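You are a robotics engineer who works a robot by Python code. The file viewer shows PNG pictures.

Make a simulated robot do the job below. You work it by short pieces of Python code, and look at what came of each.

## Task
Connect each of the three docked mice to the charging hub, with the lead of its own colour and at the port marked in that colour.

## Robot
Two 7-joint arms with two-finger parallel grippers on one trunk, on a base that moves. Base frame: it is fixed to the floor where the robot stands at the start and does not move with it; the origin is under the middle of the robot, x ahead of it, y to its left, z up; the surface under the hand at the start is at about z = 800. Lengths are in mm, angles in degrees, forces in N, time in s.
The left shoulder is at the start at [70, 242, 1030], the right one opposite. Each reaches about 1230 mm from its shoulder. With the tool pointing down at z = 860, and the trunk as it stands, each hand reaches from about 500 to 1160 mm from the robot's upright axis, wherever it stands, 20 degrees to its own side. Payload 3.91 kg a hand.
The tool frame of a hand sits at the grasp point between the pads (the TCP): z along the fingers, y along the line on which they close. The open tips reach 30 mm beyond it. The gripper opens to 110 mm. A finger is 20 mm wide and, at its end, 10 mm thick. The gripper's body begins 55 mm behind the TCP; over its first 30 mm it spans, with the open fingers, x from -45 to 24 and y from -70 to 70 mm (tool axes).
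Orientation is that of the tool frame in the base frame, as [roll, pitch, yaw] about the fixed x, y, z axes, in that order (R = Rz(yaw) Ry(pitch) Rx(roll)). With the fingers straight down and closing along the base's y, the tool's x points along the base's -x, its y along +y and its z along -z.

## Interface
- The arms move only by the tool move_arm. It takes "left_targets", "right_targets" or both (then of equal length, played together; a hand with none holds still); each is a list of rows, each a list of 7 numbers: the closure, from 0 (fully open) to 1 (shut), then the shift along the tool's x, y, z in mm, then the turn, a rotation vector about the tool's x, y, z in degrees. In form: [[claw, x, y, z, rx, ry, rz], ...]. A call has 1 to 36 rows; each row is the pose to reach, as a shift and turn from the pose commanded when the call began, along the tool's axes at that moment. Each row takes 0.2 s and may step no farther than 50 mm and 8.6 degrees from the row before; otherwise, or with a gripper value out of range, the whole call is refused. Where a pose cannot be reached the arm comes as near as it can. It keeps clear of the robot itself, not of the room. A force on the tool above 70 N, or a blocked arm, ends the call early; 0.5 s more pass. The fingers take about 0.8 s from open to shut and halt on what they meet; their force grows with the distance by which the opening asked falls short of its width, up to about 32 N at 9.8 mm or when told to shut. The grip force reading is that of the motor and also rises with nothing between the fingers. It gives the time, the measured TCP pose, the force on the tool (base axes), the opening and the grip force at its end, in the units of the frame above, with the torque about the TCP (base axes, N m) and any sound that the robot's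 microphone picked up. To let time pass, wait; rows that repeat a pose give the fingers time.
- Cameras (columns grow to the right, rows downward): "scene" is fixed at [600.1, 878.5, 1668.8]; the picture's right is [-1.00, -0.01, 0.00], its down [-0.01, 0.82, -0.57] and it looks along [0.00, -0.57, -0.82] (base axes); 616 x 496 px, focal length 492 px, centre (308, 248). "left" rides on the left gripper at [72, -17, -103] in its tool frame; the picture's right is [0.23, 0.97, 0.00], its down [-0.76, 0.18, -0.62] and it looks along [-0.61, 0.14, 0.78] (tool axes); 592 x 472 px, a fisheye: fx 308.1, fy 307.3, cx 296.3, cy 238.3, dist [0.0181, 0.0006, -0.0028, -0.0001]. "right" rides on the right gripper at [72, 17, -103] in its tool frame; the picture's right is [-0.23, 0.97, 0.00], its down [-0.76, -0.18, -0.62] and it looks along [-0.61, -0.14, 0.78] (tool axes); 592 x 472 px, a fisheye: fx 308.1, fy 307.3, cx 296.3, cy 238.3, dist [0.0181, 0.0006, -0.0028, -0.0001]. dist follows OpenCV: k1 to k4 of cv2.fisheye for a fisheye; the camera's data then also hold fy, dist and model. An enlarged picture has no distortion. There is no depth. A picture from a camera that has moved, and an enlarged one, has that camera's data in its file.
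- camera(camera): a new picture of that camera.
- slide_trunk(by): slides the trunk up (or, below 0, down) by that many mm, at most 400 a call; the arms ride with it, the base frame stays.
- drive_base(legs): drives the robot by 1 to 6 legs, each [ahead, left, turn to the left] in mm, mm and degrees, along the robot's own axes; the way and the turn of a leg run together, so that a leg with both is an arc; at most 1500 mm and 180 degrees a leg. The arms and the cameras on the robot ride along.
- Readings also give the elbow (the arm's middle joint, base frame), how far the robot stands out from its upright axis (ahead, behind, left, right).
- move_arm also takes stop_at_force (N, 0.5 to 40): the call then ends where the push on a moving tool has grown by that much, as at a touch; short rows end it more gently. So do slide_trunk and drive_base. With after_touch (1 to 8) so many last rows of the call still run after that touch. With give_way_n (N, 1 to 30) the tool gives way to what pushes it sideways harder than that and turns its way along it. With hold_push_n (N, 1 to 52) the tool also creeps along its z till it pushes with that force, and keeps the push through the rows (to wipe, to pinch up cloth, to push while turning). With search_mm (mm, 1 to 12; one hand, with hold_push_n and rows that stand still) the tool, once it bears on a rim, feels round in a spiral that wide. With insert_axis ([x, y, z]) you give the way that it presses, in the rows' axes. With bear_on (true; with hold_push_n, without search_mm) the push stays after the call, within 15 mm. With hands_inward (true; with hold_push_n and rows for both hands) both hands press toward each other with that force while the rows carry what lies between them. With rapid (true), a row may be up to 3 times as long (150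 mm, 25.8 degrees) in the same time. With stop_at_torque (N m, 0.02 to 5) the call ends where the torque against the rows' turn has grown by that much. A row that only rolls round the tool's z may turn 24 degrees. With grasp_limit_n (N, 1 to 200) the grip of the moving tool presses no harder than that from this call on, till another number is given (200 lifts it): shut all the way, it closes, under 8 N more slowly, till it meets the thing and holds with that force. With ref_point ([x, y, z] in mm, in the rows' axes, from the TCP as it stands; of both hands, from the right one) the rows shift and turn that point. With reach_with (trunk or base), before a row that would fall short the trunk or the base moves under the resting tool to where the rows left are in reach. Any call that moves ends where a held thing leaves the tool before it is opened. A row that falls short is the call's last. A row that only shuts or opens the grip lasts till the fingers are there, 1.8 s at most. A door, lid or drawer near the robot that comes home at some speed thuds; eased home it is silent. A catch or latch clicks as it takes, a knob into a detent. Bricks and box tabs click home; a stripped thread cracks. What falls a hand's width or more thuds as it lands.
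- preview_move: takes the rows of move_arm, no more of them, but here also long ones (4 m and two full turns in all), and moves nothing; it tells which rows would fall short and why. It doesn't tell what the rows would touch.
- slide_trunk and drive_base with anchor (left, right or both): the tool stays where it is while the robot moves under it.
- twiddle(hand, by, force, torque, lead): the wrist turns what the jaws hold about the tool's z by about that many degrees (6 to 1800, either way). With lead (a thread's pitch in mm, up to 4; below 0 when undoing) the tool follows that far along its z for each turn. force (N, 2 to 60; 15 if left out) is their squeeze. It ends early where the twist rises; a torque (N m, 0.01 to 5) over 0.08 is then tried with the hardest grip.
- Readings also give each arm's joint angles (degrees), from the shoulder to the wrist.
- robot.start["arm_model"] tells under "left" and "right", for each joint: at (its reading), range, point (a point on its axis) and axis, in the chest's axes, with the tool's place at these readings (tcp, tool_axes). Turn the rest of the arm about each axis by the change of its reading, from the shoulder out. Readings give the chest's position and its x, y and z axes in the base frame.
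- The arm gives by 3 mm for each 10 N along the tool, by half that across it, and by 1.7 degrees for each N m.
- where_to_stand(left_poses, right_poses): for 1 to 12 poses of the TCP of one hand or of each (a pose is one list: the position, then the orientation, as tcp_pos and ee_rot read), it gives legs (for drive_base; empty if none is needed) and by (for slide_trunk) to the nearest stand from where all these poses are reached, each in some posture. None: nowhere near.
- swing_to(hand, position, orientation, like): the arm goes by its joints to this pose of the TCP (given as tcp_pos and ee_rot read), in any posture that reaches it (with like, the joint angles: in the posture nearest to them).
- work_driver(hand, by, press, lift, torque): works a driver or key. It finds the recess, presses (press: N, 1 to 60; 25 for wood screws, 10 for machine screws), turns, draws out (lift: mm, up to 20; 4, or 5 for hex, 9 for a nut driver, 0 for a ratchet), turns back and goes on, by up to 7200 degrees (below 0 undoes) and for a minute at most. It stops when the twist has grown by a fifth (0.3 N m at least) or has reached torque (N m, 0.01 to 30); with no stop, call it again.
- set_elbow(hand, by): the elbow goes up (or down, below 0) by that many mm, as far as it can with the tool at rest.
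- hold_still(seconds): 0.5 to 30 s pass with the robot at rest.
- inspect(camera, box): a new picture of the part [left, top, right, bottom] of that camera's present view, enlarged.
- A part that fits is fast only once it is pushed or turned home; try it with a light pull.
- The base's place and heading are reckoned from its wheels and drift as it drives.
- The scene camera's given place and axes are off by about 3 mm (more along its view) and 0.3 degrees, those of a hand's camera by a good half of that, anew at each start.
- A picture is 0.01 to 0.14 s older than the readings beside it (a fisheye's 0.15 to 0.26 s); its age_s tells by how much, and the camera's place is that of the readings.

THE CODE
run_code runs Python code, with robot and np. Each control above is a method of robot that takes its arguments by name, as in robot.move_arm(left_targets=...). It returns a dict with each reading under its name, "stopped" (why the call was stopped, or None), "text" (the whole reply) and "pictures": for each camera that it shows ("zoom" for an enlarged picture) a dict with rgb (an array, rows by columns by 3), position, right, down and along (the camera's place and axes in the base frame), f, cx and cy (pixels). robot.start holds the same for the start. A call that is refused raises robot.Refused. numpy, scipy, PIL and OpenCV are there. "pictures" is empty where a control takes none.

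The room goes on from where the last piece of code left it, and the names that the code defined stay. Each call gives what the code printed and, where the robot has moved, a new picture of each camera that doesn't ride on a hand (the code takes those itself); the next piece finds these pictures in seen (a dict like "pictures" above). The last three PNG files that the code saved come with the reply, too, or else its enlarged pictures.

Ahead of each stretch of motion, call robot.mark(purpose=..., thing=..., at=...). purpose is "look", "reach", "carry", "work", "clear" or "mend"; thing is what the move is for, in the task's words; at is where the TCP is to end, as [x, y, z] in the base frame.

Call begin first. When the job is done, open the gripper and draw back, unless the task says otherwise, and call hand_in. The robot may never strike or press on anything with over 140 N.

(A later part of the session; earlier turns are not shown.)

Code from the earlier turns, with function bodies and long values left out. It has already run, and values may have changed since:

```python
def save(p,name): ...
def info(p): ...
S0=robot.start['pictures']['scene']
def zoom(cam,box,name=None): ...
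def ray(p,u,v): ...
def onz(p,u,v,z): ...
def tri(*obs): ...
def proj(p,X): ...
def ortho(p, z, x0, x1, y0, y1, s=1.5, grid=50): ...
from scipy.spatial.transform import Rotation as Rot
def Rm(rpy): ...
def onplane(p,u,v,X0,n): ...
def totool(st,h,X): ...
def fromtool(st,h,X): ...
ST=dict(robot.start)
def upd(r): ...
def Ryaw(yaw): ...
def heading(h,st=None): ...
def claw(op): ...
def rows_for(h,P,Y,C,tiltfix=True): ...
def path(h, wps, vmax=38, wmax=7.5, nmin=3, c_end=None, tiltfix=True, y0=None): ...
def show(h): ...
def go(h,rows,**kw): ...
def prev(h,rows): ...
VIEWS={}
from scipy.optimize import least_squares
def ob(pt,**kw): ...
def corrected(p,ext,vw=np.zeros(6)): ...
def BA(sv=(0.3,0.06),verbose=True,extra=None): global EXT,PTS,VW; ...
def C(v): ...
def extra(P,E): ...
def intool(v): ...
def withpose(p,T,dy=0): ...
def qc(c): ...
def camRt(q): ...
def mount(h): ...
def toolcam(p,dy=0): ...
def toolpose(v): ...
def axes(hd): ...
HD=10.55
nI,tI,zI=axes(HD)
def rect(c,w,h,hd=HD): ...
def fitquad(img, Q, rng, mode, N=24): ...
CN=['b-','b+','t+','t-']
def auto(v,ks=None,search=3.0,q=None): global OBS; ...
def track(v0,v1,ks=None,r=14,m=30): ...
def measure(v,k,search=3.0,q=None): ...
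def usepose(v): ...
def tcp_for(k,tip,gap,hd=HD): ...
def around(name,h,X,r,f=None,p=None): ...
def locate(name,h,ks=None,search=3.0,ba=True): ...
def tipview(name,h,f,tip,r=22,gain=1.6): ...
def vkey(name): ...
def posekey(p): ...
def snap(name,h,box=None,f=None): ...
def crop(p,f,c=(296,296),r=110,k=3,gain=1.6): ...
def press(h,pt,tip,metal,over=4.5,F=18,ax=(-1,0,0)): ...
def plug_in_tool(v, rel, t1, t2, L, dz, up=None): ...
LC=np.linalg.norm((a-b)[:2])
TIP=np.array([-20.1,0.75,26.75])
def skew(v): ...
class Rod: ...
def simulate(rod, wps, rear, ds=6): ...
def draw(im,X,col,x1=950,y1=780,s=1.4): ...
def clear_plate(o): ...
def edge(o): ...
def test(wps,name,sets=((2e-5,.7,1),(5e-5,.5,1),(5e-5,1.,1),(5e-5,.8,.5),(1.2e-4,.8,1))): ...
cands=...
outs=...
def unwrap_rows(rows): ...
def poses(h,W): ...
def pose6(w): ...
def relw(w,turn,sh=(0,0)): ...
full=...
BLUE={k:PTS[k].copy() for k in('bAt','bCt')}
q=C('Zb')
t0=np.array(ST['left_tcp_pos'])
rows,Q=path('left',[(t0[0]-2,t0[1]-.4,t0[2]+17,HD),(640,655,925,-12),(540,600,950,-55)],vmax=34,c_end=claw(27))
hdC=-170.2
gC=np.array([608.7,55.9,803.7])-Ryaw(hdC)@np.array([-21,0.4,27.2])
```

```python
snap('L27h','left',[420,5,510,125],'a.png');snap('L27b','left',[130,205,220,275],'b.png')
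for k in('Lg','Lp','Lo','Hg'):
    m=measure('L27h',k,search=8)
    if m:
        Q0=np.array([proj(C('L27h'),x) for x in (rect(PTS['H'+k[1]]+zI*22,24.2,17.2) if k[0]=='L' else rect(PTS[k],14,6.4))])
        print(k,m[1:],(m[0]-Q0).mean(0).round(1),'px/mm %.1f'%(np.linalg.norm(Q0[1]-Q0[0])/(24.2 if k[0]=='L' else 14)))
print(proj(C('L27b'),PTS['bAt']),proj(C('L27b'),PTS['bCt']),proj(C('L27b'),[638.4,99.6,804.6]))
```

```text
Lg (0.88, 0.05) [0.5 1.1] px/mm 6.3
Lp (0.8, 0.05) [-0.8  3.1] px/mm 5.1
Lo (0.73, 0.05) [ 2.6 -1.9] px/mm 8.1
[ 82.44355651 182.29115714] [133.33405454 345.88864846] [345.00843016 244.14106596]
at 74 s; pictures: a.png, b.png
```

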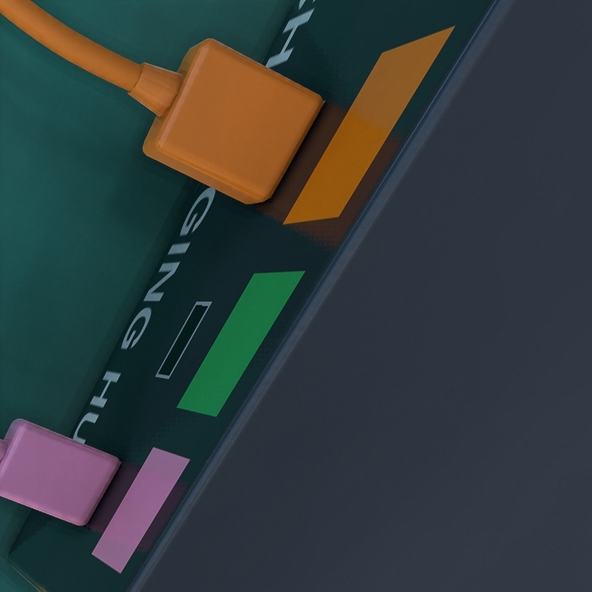

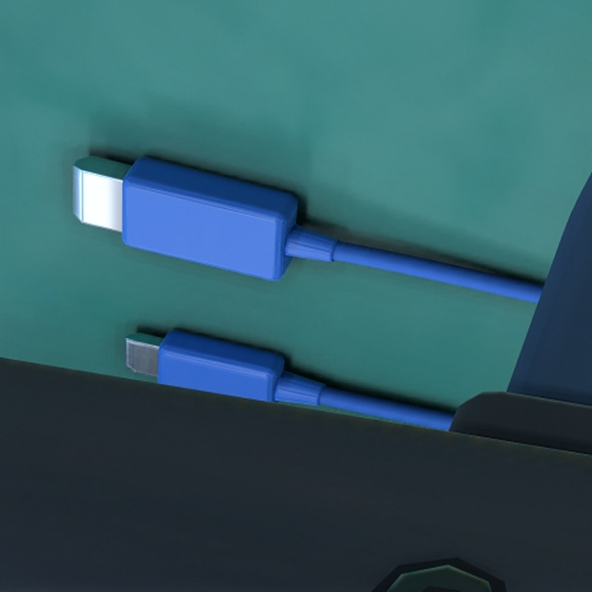

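```python
gC=gC+[-1.5,-1.5,0]
rows,Q=path('left',[(650,125,935,-135),(gC[0]+2,gC[1]+6,895,-166),(gC[0],gC[1],854,hdC)],vmax=30)
print(len(rows));prev('left',rows);go('left',rows);upd(robot.hold_still(seconds=0.5))
snap('L28','left',f='a.png');around('L28z','left',[gC[0],gC[1],805],50,'b.png',p=VIEWS['L28'])
```

```text
16
every row is in reach
t 77.3 stopped None left [626.5, 58.6, 853.8] [180.0, 0.1, 10.0] hd -170.00 F [0.5, -0.3, 0.0] T [0.04, -0.03, 0.02] open 26.7 0.1 
   q [-29.1, 115.0, 22.1, 132.3, 100.2, -68.6, -98.7] elbow [432.3, 487.9, 1225.6]
    ["left joints allow a turn about the tool's z of: [70.0, -280.0]"]
at 78 s; pictures: scene, a.png, b.png
```

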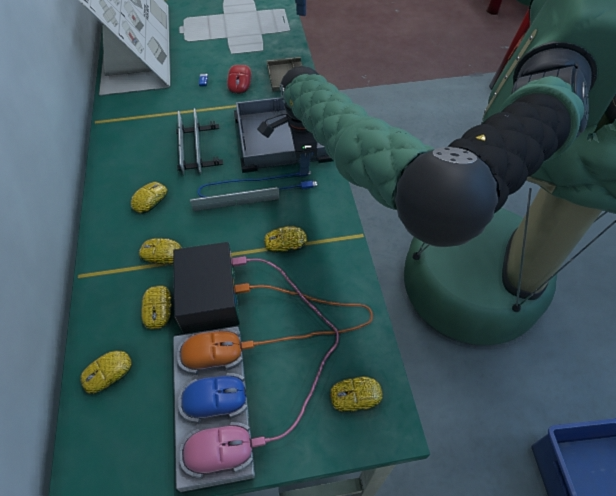

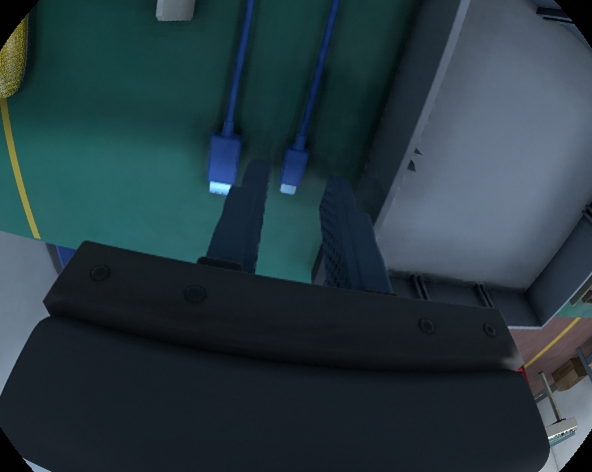

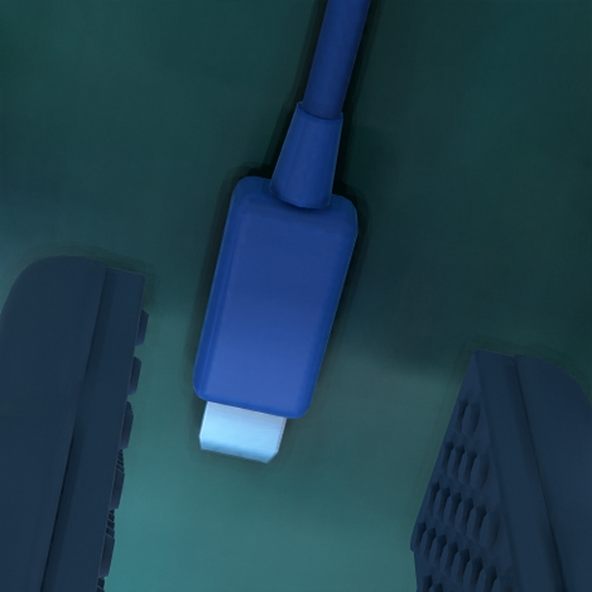

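```python
R,t=toolpose('L28')
b,dy=plug_in_tool('L28z',(322,109),(201,449),(267,463),LC,.6,R.T@-zI);print(b,dy,t[2]-803.7,t)
zz=(b[2]+t[2]-803.7+ST['left_tcp_pos'][2]-803.2)/3;usepose('L28')
b=(onz(toolcam(VIEWS['L28z']),201,449,zz-.6)+onz(toolcam(VIEWS['L28z']),267,463,zz-.6))/2+[0,0,.6]
tipC=R@b+t;hdC=heading('left')+dy;print(tipC,hdC)
g=tipC-Ryaw(hdC)@np.array([-21.3,0.4,27.5]);print(g)
rows,Q=path('left',[(*g,hdC)],vmax=10)
go('left',rows+[rows[-1]]);go('left',[[1,0,0,0,0,0,0]])
snap('L29','left',f='a.png');snap('L29z','left',[245,140,345,240],'b.png')
```

```text
[-16.92145741  -1.27676884  50.96233163] -0.3740229380564823 50.82009262892268 [626.95736348  59.18531028 854.52009263]
[610.02925713  57.39634939 803.65647924] -170.39198800558174
[630.96371314  61.34584953 831.15647924]
t 79.8 stopped None left [631.1, 60.5, 830.8] [179.7, -0.3, 9.5] hd -170.50 F [0.6, -0.4, -0.2] T [0.01, 0.0, -0.02] open 26.7 0.1 
   q [-31.7, 115.0, 21.9, 131.8, 97.6, -66.8, -98.6] elbow [440.8, 488.7, 1217.0]
    ["left joints allow a turn about the tool's z of: [70.0, -280.0]"]
t 80.4 stopped None left [631.4, 60.8, 831.0] [179.7, -0.2, 9.5] hd -170.50 F [0.8, 1.0, 0.2] T [0.0, 0.02, 0.02] open 10.9 31.7 
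   q [-31.7, 114.9, 21.9, 131.8, 97.7, -66.8, -98.8] elbow [440.8, 488.7, 1217.0]
    ["left joints allow a turn about the tool's z of: [70.0, -280.0]"]
at 80 s; pictures: scene, a.png, b.png
```

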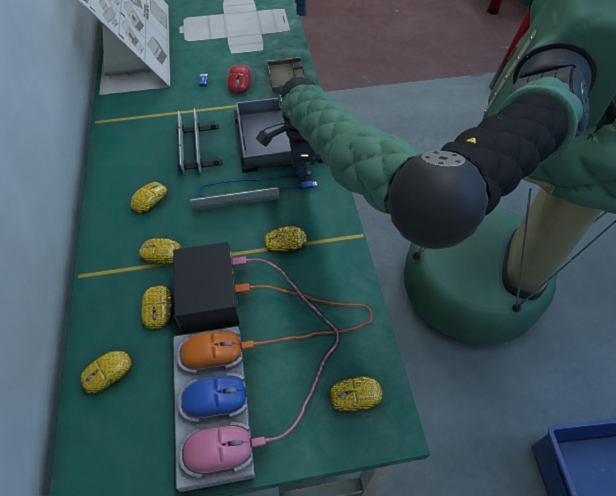

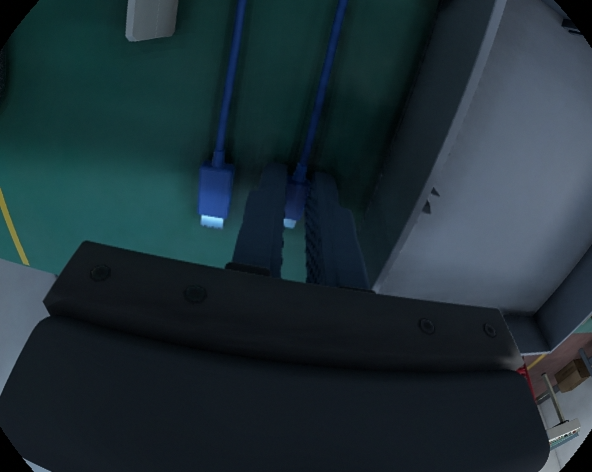

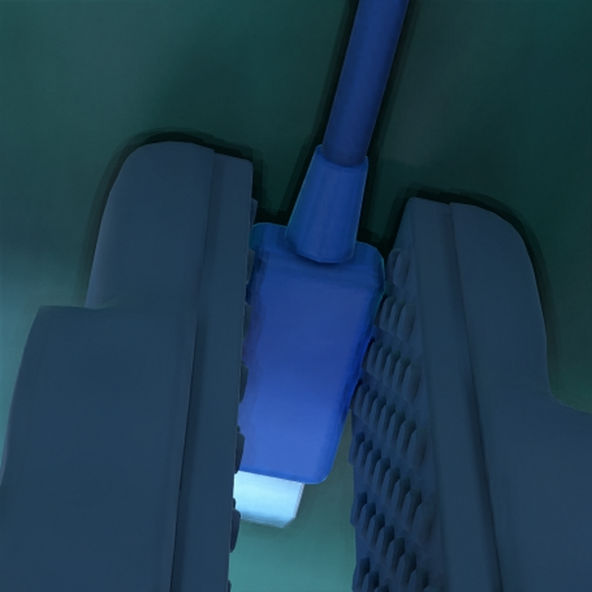

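```python
for o in outs:
    X=o.reshape(-1,3);u=np.array([0.186,-0.983]);s=np.clip((X[:,:2]-[872,62])@u,0,200)
    print('to the racked divider',np.sqrt(np.linalg.norm(X[:,:2]-[872,62]-s[:,None]*u,axis=1)**2+np.maximum(0,X[:,2]-845)**2).min().round(0))
tc=toolcam(VIEWS['L29z']);za=27.4
e=[onz(tc,u,v,z).round(2) for u,v,z in((282,528,za-.6),(295,517,za-1.25),(303,484,za-1.25),(343,155,za))];print(e,np.linalg.norm((e[0]-e[3])[0]))
TIP=np.array([e[0][0],e[2][1]-3.5,za])
robot.mark(purpose='carry',thing='small plug of the blue lead to the blue mouse, lifting the lead clear of the standing divider',at=tcp_for('Mb',TIP,-7).round(1).tolist())
rows,Q=path('left',[(640,51,885,-174),(720,-30,980,-180)],vmax=22)
print(len(rows));go('left',rows)
snap('L30','left',f='a.png');snap('R30','right',[450,0,591,160],'b.png');snap('S30','scene',[170,120,340,260],'c.png')
```

```text
to the racked divider 17.0
to the racked divider 9.0
to the racked divider 13.0
to the racked divider 2.0
[array([-23.43,   3.73,  26.8 ]), array([-21.46,   4.51,  26.15]), array([-17.7 ,   4.38,  26.15]), array([13.31,  0.37, 27.4 ])] 36.74
12
t 83.2 stopped None left [721.8, -29.5, 978.6] [-179.8, 0.0, 0.3] hd -179.70 F [-0.4, 0.4, -0.7] T [0.02, 0.0, 0.03] open 10.8 32.0 
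   q [-33.5, 129.0, 35.4, 116.6, 116.6, -72.4, -114.5] elbow [477.9, 391.4, 1308.7]
    ["left joints allow a turn about the tool's z of: [60.0, -300.0]"]
at 83 s; pictures: scene, a.png, b.png, c.png
```

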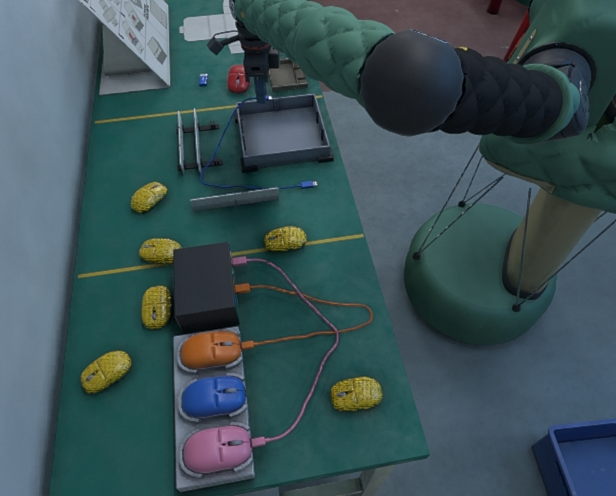

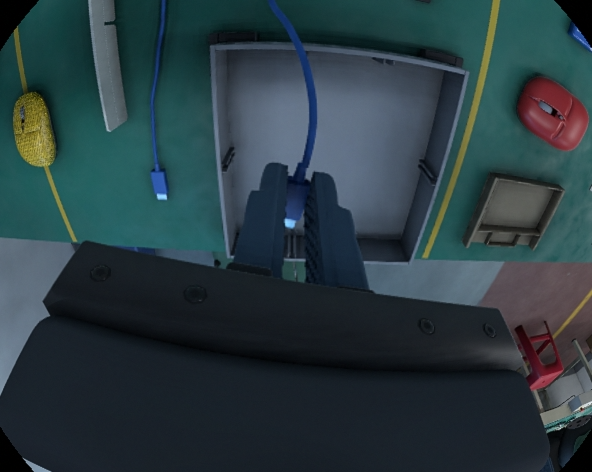

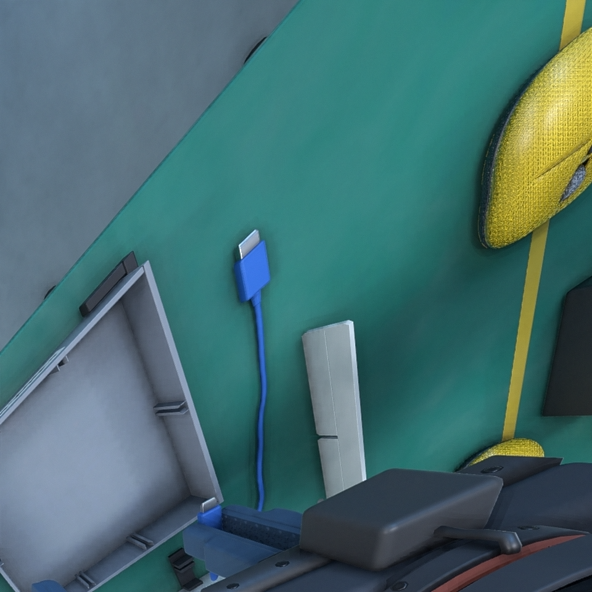

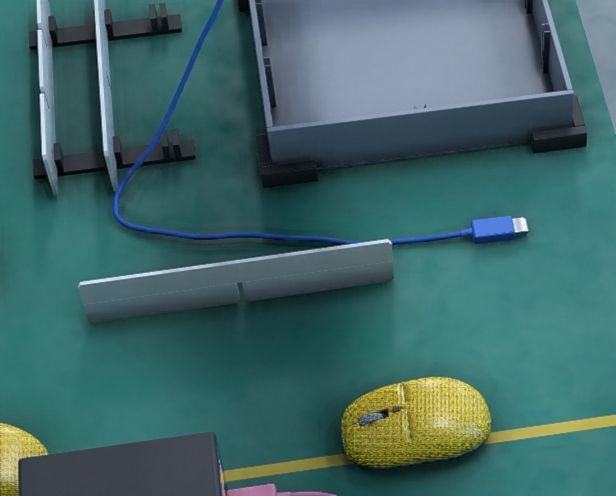

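```python
y0=heading('left');y0=y0-360 if y0>0 else y0
rows,Q=path('left',[(725,-35,1130,-160),(675,10,1270,-110),(610,80,1310,-70)],vmax=25,y0=y0)
print(len(rows));r=robot.preview_move(left_targets=rows);print(r['text'])
if 'every row' in r['text']: go('left',rows)
snap('L31','left',f='a.png');snap('R31','right',[450,0,591,160],'b.png');snap('S31','scene',[170,100,370,260],'c.png')
```

```text
21
every row is in reach
t 88.5 stopped None left [611.3, 79.8, 1310.0] [-179.7, -0.1, 109.6] hd -70.40 F [-1.3, -0.6, -0.1] T [-0.02, -0.02, -0.01] open 10.9 32.3 
   q [3.1, 132.6, 26.0, 108.2, 139.8, -98.0, -19.4] elbow [273.0, 445.9, 1407.3]
    ["left joints allow a turn about the tool's z of: [170.0, -200.0]"]
at 89 s; pictures: scene, a.png, b.png, c.png
```

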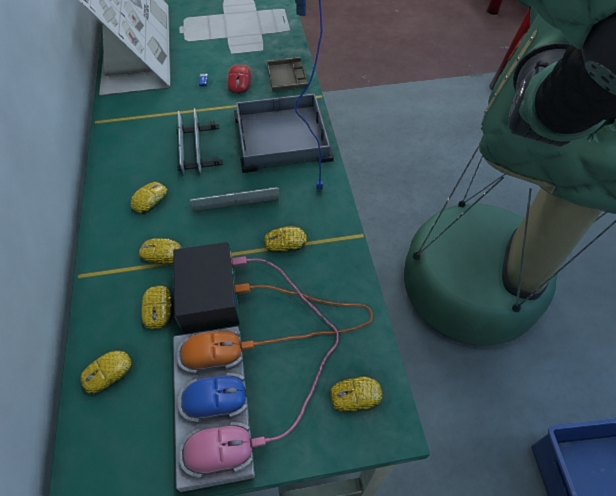

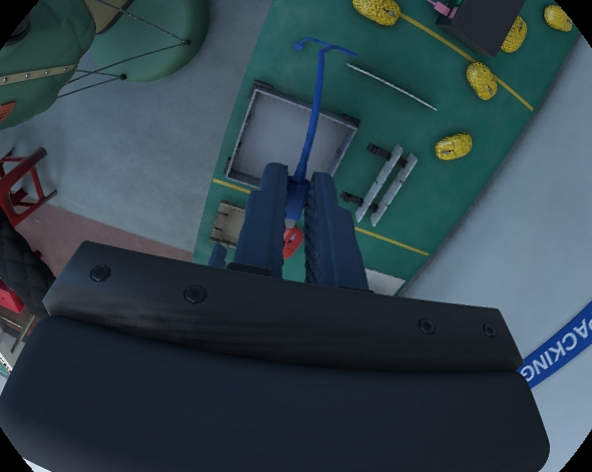

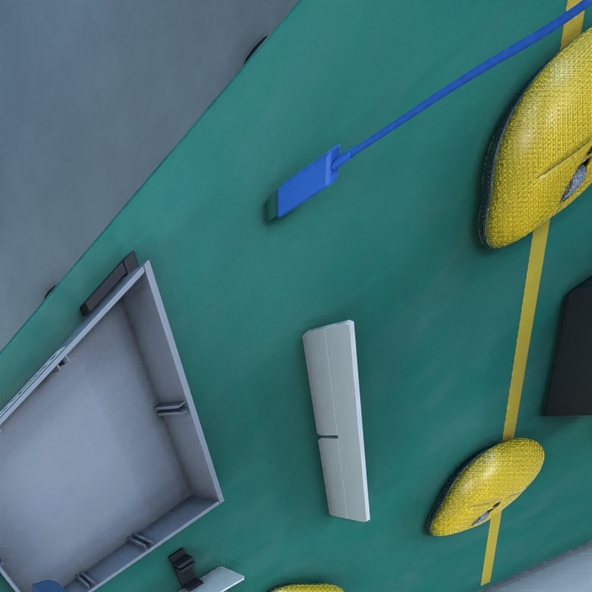

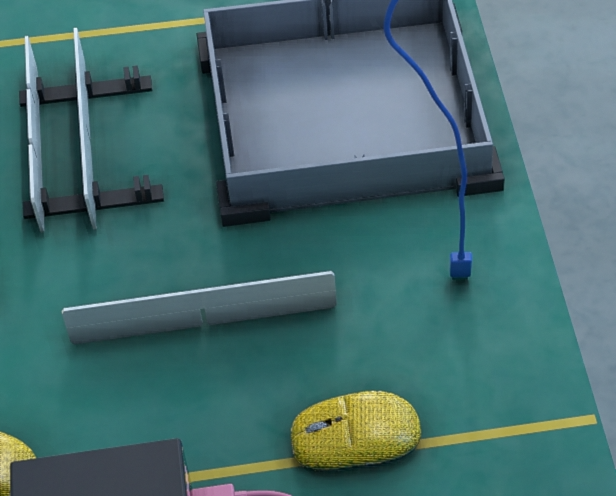

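```python
g=tcp_for('Mb',TIP,7);print(TIP,g)
rows,Q=path('left',[(585,200,1292,-28),(570,400,1150,2),(590,540,965,8),(640,587,878,10),(665,592,865,HD),(*g,HD)],vmax=30)
print(len(rows));r=robot.preview_move(left_targets=rows);print(r['text'])
if 'every row' in r['text']:
    go('left',rows);upd(robot.hold_still(seconds=0.5));show('left')
    R,t=locate('L32','left',ks=['Hb','Hg'],search=5)
    print('port in tool',(R.T@(PTS['Mb']-t)).round(2),'axis',(R.T@nI).round(4))
    p=tipview('L32','left','a.png',TIP);save(VIEWS['L32'],'b.png');print([proj(C('L32t'),PTS['Mb_'+c]).round(1) for c in CN])
    snap('R32','right',[450,0,591,160],'c.png')
```

```text
[-23.43   0.88  27.4 ] [684.34947828 594.8160816  865.04902739]
30
every row is in reach
t 95.1 stopped None left [681.4, 595.5, 866.1] [179.9, 0.3, -169.7] hd 10.30 F [0.0, -0.3, -0.9] T [-0.02, -0.03, -0.01] open 10.8 32.2 
   q [42.9, 114.9, -59.7, 97.3, 106.3, -73.8, 15.8] elbow [185.1, 600.8, 1185.1]
    ["left joints allow a turn about the tool's z of: [190.0, -190.0]"]
t 95.6 stopped None left [681.8, 595.7, 865.8] [-179.9, 0.2, -169.4] hd 10.60 F [-0.7, 0.0, 0.9] T [0.0, 0.01, -0.01] open 10.8 32.0 
   q [42.8, 114.8, -59.6, 97.2, 106.4, -73.9, 16.1] elbow [187.4, 601.5, 1187.7]
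L32Hb []
cost 57.6 n 537
tool [681.61 594.75 865.22] [-1.7991e+02  1.6000e-01 -1.6926e+02] n 0
port in tool [-33.06   0.37  27.66] axis [-1.     -0.0033  0.0028]
[array([203.4, 366.7]), array([326.5, 389.7]), array([325.7, 419.7]), array([200.4, 396.6])]
at 96 s; pictures: scene, a.png, b.png, c.png
```

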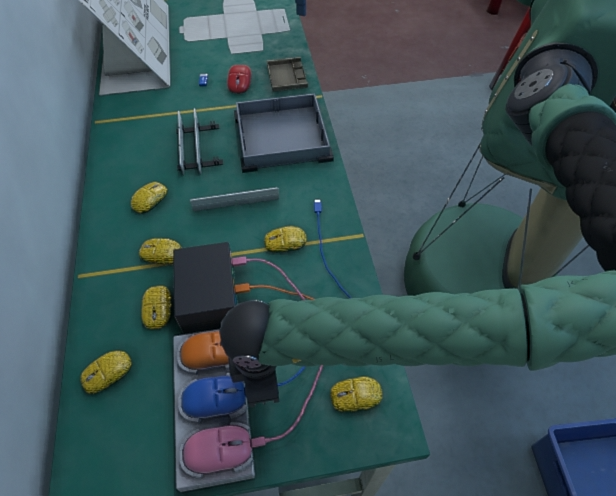

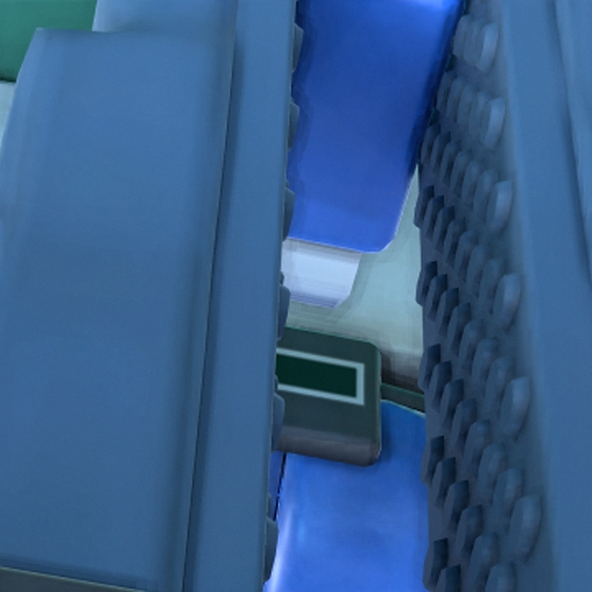

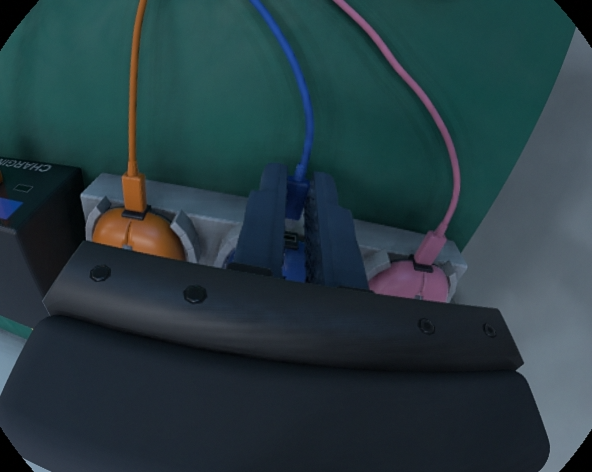

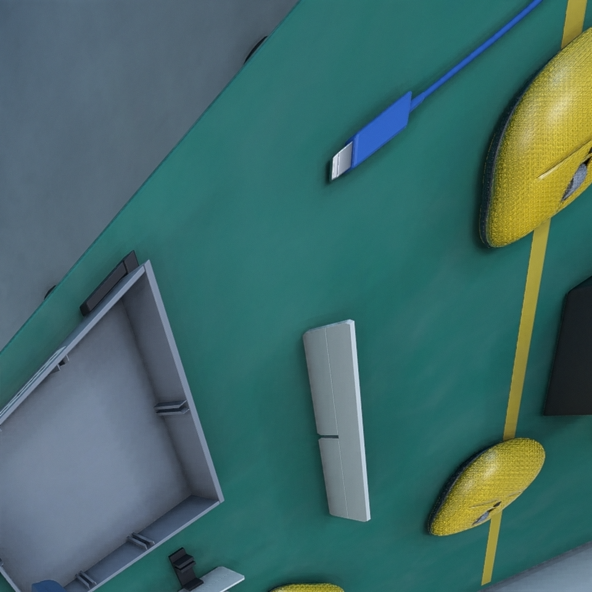

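```python
snap('L32h','left',[2,165,52,225],'a.png')
print([proj(C('L32h'),PTS['Hb_'+c]).round(1) for c in CN],[proj(C('L32h'),PTS['Lb_'+c]).round(1) for c in CN])
print(auto('L32h',['Hb'],search=7))
crop(VIEWS['L32t'],'b.png',(330,345),r=100,k=4,gain=1.7)
snap('L32z','left',[245,140,345,240],'c.png')
```

```text
[array([214.5, 252.3]), array([371.8, 281.8]), array([311.7, 310.6]), array([150.5, 280.9])] [array([-21.4, 322.3]), array([278.3, 375.7]), array([ 83.2, 479.7]), array([-256.4,  423.2])]
L32h []
[]
at 96 s; pictures: a.png, b.png, c.png
```

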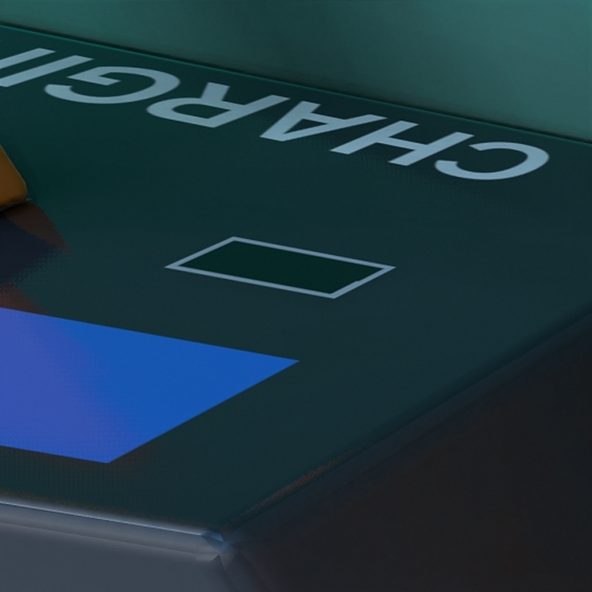

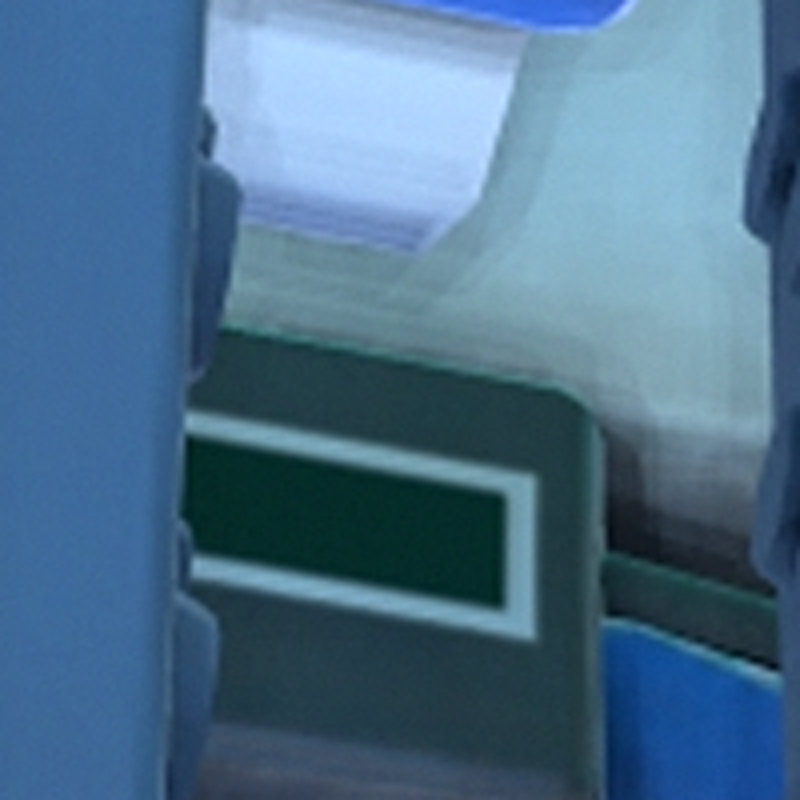

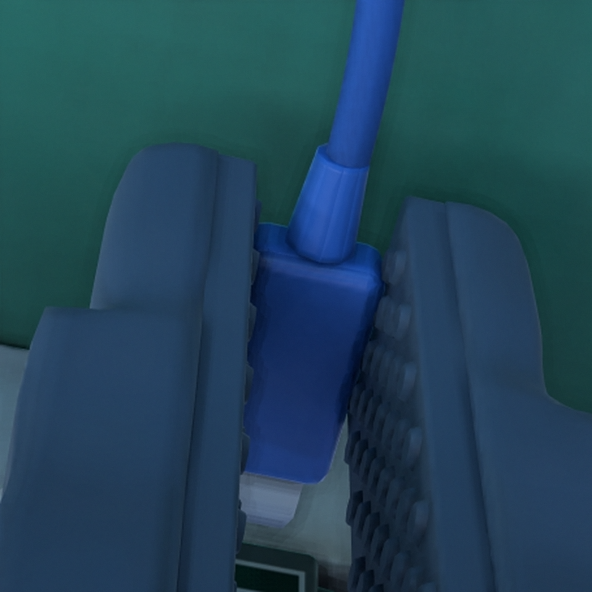

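```python
def pnp(name,obs,sxy=3.,sz=.8):
    p0=VIEWS[name];h=p0['cam'];A,_=camRt(corrected(p0,EXT[h]))
    def res(x,det=False):
        r=[]
        for v,k,u,w,s in obs: r.append((proj(corrected(VIEWS[v],EXT[h],x),PTS[k])-[u,w])/s)
        if det: return np.round(r,1).tolist()
        return np.r_[np.ravel(r),A@x[:3]/[sxy,sxy,sz],A@x[3:]/[.12,.12,.3]]
    s=least_squares(res,np.zeros(6));VW[posekey(p0)]=s.x;print('shift',(A@s.x[:3]).round(2),(A@s.x[3:]).round(2),res(s.x,True))
    cov=np.linalg.inv(s.jac.T@s.jac);print('sd',np.sqrt(np.diag(A@cov[:3,:3]@A.T)).round(2))
    return toolpose(name)
R,t=pnp('L32',[('L32h','Hb_b-',234,238.5,1),('L32h','Hb_b+',390,268,1.5),('L32h','Hb_t+',333,296.5,1),('L32h','Hb_t-',171,266.5,1.5),('L32h','Lb_b+',300,361,1),('L32h','Lb_t+',109,463,1),('L32t','Mb_b+',355.9,368.1,.7),('L32t','Mb_t+',355.4,397.1,.7)])
pt=R.T@(PTS['Mb']-t);print('port',pt.round(2),(R.T@nI).round(4))
tc=toolcam(VIEWS['L32z']);za=27.4
print([onz(tc,u,v,z).round(2) for u,v,z in((281,527,za-.6),(293,517,za-1.25),(301,484,za-1.25),(345,155,za))])
tc=toolcam(VIEWS['L32t']);print([onz(tc,u,v,z).round(2) for u,v,z in((335,307.5,za-.6),(349.5,296,za-1.25),(361,253.5,za-1.25))])
```

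```text
shift [ 1.99 -1.61  0.9 ] [ 0.09 -0.04 -0.06] [[0.5, -0.1], [1.2, -0.1], [-0.5, -0.2], [0.2, 0.0], [0.3, -0.2], [-0.9, 0.5], [-0.2, -0.5], [0.1, 0.5]]
sd [0.22 0.33 0.27]
port [-31.25   2.25  28.68] [-1.     -0.0023  0.0038]
[array([-23.34,   3.62,  26.8 ]), array([-21.5 ,   4.33,  26.15]), array([-17.75,   4.2 ,  26.15]), array([13.34,  0.52, 27.4 ])]
[array([-23.32,   3.66,  26.8 ]), array([-21.59,   4.35,  26.15]), array([-17.75,   4.31,  26.15])]
at 96 s; pictures: none, as the robot has not moved
```

```python
TIP=np.array([-23.4,0.8,27.5])
robot.mark(purpose='work',thing='press the blue plug home in the blue mouse',at=(t+nI*15).round(1).tolist())
press('left',pt,TIP,7.2,over=4.8,F=15)
snap('L33','left');p=tipview('L33','left','a.png',TIP)
```

```text
correction 1.45 1.18 gap 7.85 total 19.9
t 98.8 stopped stopped in row 13 (left hand): the force on the tool changed by as much as was asked; the commanded pose now lies on the row's line, as far along as the tool got left [698.9, 599.3, 865.7] [179.8, -1.0, -169.1] hd 10.90 F [-3.4, 2.2, -0.3] T [0.08, 0.12, 0.07] open 10.8 31.6 
   q [41.9, 112.7, -57.8, 94.5, 106.0, -76.3, 15.9] elbow [202.6, 602.2, 1176.6]
    ["left joints allow a turn about the tool's z of: [190.0, -160.0]", 'heard: snap', "stopped in row 13 (left hand): the force on the tool changed by as much as was asked; the commanded pose now lies on the row's line, as far along as the tool got"]
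at 99 s; pictures: scene, a.png
```

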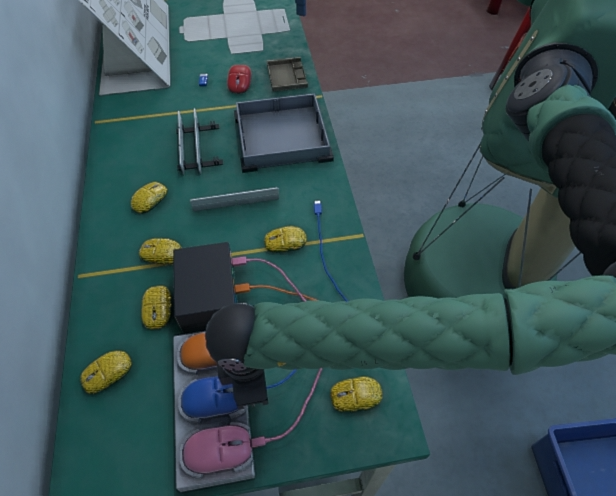

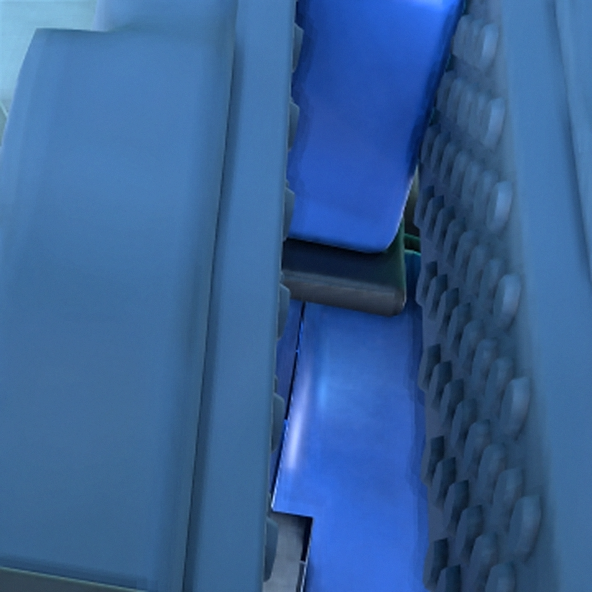

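```python
go('left',[[1,1.1,0.3,0,0,0,0]]+[[1,2.2,0.4,0,0,0,0]]*4)
snap('L34','left');p=tipview('L34','left','a.png',TIP)
snap('S34','scene',[298,190,338,230],'b.png')
c=proj(C(snap('R34','right')),[578,165,804]);print(c)
```

```text
t 99.8 stopped None left [697.3, 601.1, 864.2] [179.9, -0.7, -169.0] hd 11.00 F [1.7, 1.9, -1.5] T [0.03, -0.02, 0.09] open 10.8 32.1 
   q [42.0, 112.9, -58.1, 94.8, 106.0, -75.7, 15.8] elbow [203.8, 599.5, 1180.8]
    ["left joints allow a turn about the tool's z of: [190.0, -160.0]"]
[526.41061043 -44.97403926]
at 100 s; pictures: scene, a.png, b.png
```

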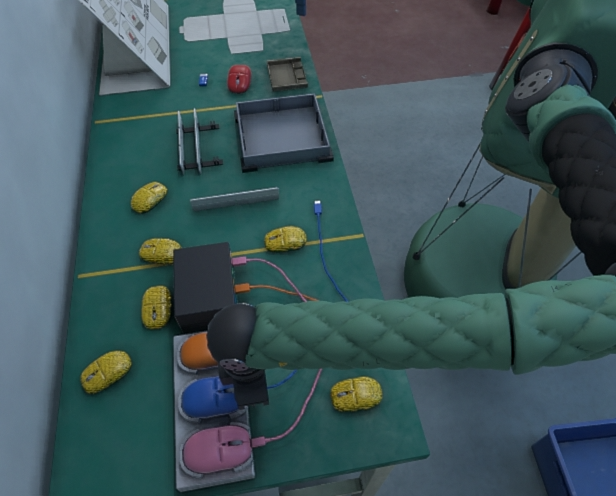

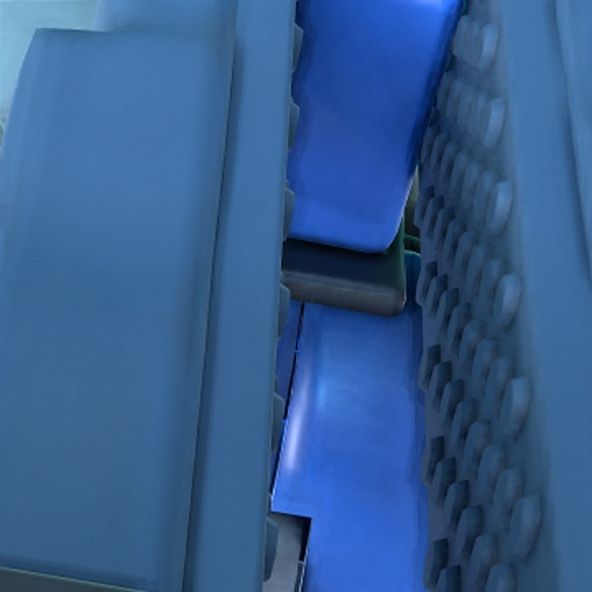

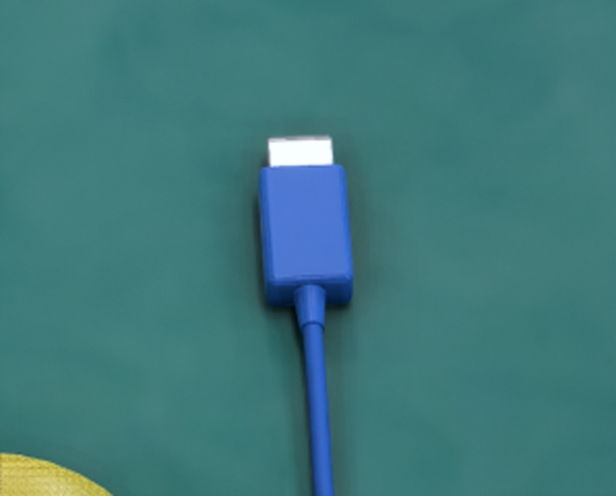

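```python
q=C('S34');tp=onz(q,300,137,805.9);rl=onz(q,313,323,804.6);hdA=np.degrees(np.arctan2(*(tp-rl)[1::-1]));print(tp,rl,hdA,np.linalg.norm(tp-rl))
tp[2]=804.6;g=tp-Ryaw(hdA)@np.array([-23.5,0.3,26.8])+[0.5,1.5,0];print(g)
robot.mark(purpose='clear',thing='small plug of the blue lead',at=[695,600,890])
go('left',[[claw(21),0,0,0,0,0,0]])
robot.mark(purpose='reach',thing='large plug of the blue lead',at=g.round(1).tolist())
t0=np.array(ST['left_tcp_pos'])
rows,Q=path('left',[(t0[0]-2,t0[1]-.4,t0[2]+17,HD),(665,540,915,-8),(595,250,900,-75),(g[0],g[1],852,hdA)],vmax=38,c_end=claw(32))
for r in rows[:3]: r[0]=claw(21)
print(len(rows));r=robot.preview_move(left_targets=rows);print(r['text'])
if 'every row' in r['text']:
    go('left',rows);upd(robot.hold_still(seconds=0.5))
    snap('L35','left',f='a.png');around('L35z','left',[g[0],g[1],805],50,'b.png',p=VIEWS['L35'])
```

```text
[592.8895484  145.80041166 805.9       ] [590.36442332 188.61668466 804.6       ] -86.62484353465914 42.910365764953276
[591.70654081 170.74198766 831.4       ]
t 101.6 stopped None left [695.7, 599.9, 864.8] [179.9, -0.7, -169.0] hd 11.00 F [-0.4, 0.4, 0.2] T [0.01, 0.01, 0.0] open 20.7 0.0 
   q [42.0, 112.9, -58.1, 94.7, 106.1, -75.8, 15.7] elbow [203.8, 599.5, 1180.8]
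    ["left joints allow a turn about the tool's z of: [190.0, -160.0]"]
17
every row is in reach
t 105.5 stopped None left [592.0, 169.8, 852.3] [-179.8, 0.2, 93.3] hd -86.70 F [0.0, -0.1, 0.2] T [0.03, 0.03, 0.01] open 31.8 0.1 
   q [42.5, 95.5, -42.0, 135.7, 93.0, -87.2, -24.8] elbow [316.6, 592.2, 1069.9]
    ["left joints allow a turn about the tool's z of: [140.0, -190.0]"]
at 106 s; pictures: scene, a.png, b.png
```

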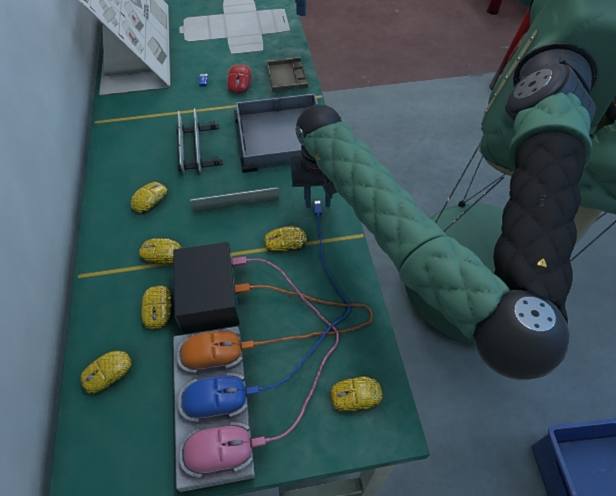

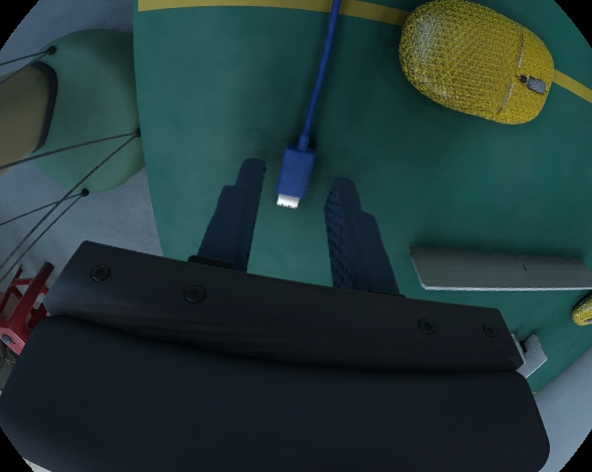

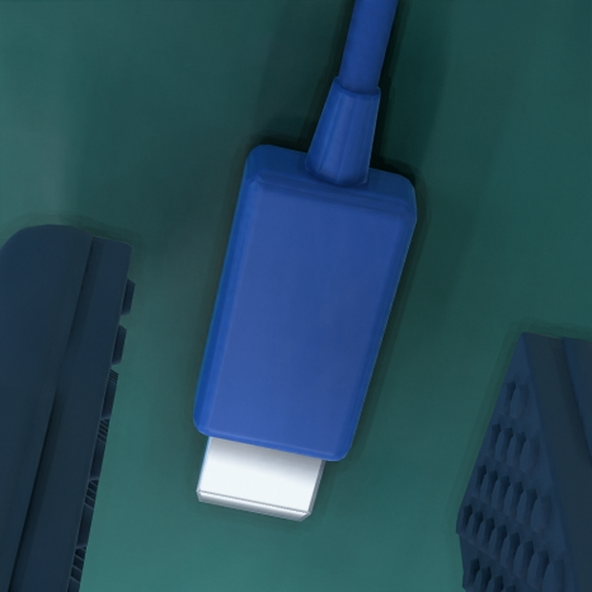

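```python
R,t=toolpose('L35')
b,dy=plug_in_tool('L35z',(358,86),(199,502),(301,521),44.6,1.3,R.T@-zI);print(b,dy,t[2]-804.6,t)
zz=(b[2]+t[2]-804.6+ST['left_tcp_pos'][2]-804.2)/3;usepose('L35')
tc=toolcam(VIEWS['L35z']);b=(onz(tc,199,502,zz-1.3)+onz(tc,301,521,zz-1.3))/2+[0,0,1.3]
tipA=R@b+t;hdA=heading('left')+dy;print(zz,tipA,hdA)
g=tipA-Ryaw(hdA)@np.array([-23.5,0.4,26.9]);print(g)
rows,Q=path('left',[(*g,hdA)],vmax=10)
go('left',rows+[rows[-1]]);go('left',[[1,0,0,0,0,0,0]])
snap('L36','left',f='a.png');snap('L36z','left',[245,140,345,240],'b.png')
```

```text
[-23.46998141   0.09463395  47.2649675 ] -0.08522754800450286 48.14510194507102 [592.18030485 171.84161364 852.74510195]
47.770023148547885 [593.58285479 147.91934327 805.06057052] -86.69969212367415
[591.83063748 171.35734094 831.96057052]
t 107.2 stopped None left [591.3, 170.8, 831.1] [179.6, -0.2, 93.3] hd -86.70 F [0.4, 0.0, 0.3] T [0.02, -0.01, 0.01] open 31.8 0.0 
   q [41.0, 95.2, -43.4, 136.0, 90.2, -85.5, -24.2] elbow [318.2, 592.4, 1066.0]
    ["left joints allow a turn about the tool's z of: [140.0, -190.0]"]
t 107.8 stopped None left [589.9, 170.4, 831.6] [179.7, -0.2, 93.3] hd -86.70 F [0.1, 0.7, 0.1] T [-0.01, 0.05, -0.04] open 14.8 32.5 
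   q [41.0, 95.1, -43.3, 136.0, 90.3, -85.7, -24.1] elbow [317.9, 592.9, 1063.4]
    ["left joints allow a turn about the tool's z of: [140.0, -190.0]"]
at 108 s; pictures: scene, a.png, b.png
```

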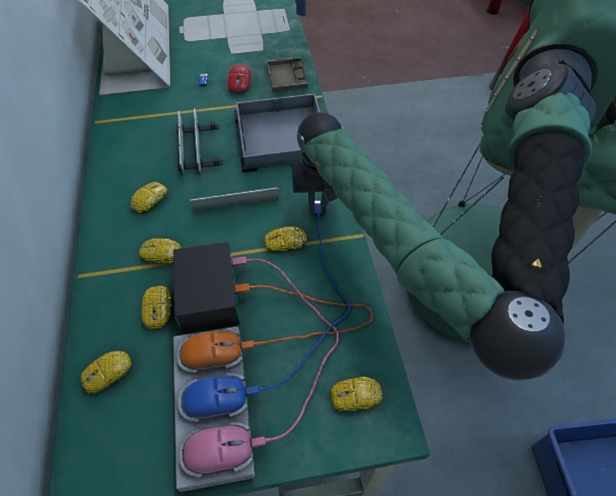

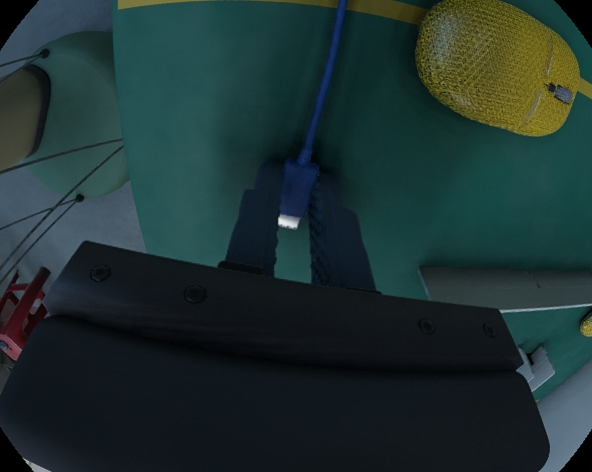

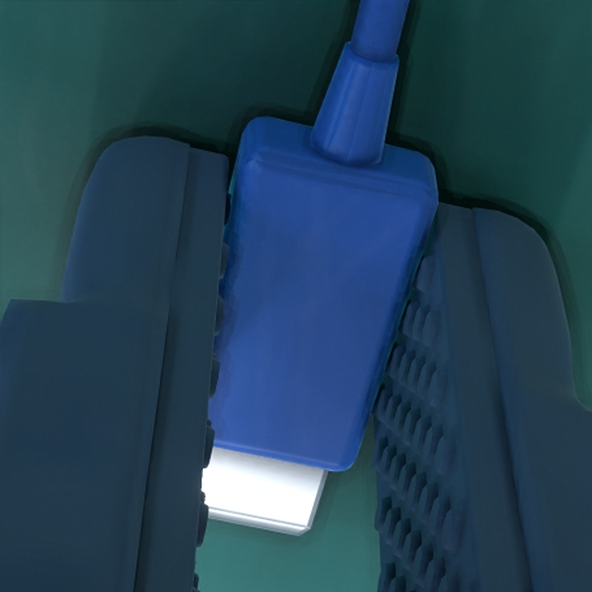

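```python
TIP=np.array([-22.8,0.3,26.9])
g=tcp_for('Hb',TIP,6)+[-1.2,1.2,-.3];print(g)
robot.mark(purpose='carry',thing='large plug of the blue lead to the blue port of the hub',at=tcp_for('Hb',TIP,-9).round(1).tolist())
rows,Q=path('left',[(591,174,858,-83),(615,290,910,-40),(672,410,897,4),(702,425,872,HD),(*g,HD)],vmax=28)
print(len(rows));r=robot.preview_move(left_targets=rows);print(r['text'])
if 'every row' in r['text']:
    go('left',rows);upd(robot.hold_still(seconds=0.5));show('left')
    snap('L37','left',f='b.png');p=tipview('L37','left','a.png',TIP);print([proj(C('L37t'),PTS['Hb_'+c]).round(1) for c in CN])
    snap('L37z','left',[245,140,345,240],'c.png')
```

```text
[716.55786014 426.8130949  864.02074744]
17
every row is in reach
t 111.7 stopped None left [717.9, 426.2, 863.7] [179.7, -0.2, -169.9] hd 10.10 F [0.0, -0.1, 0.0] T [-0.02, -0.01, 0.02] open 14.8 31.6 
   q [41.5, 106.2, -48.9, 107.9, 99.2, -80.4, 35.9] elbow [249.7, 604.7, 1140.3]
    ["left joints allow a turn about the tool's z of: [200.0, -170.0]"]
t 112.2 stopped None left [718.7, 426.9, 863.7] [179.8, -0.2, -169.9] hd 10.10 F [0.0, 0.4, 0.3] T [0.0, 0.0, -0.02] open 14.8 31.9 
   q [41.5, 106.1, -48.9, 107.8, 99.2, -80.4, 35.8] elbow [248.9, 603.1, 1135.7]
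[array([191. , 306.7]), array([375.6, 340.1]), array([373.1, 392.2]), array([185.5, 358.9])]
at 112 s; pictures: scene, b.png, a.png, c.png
```

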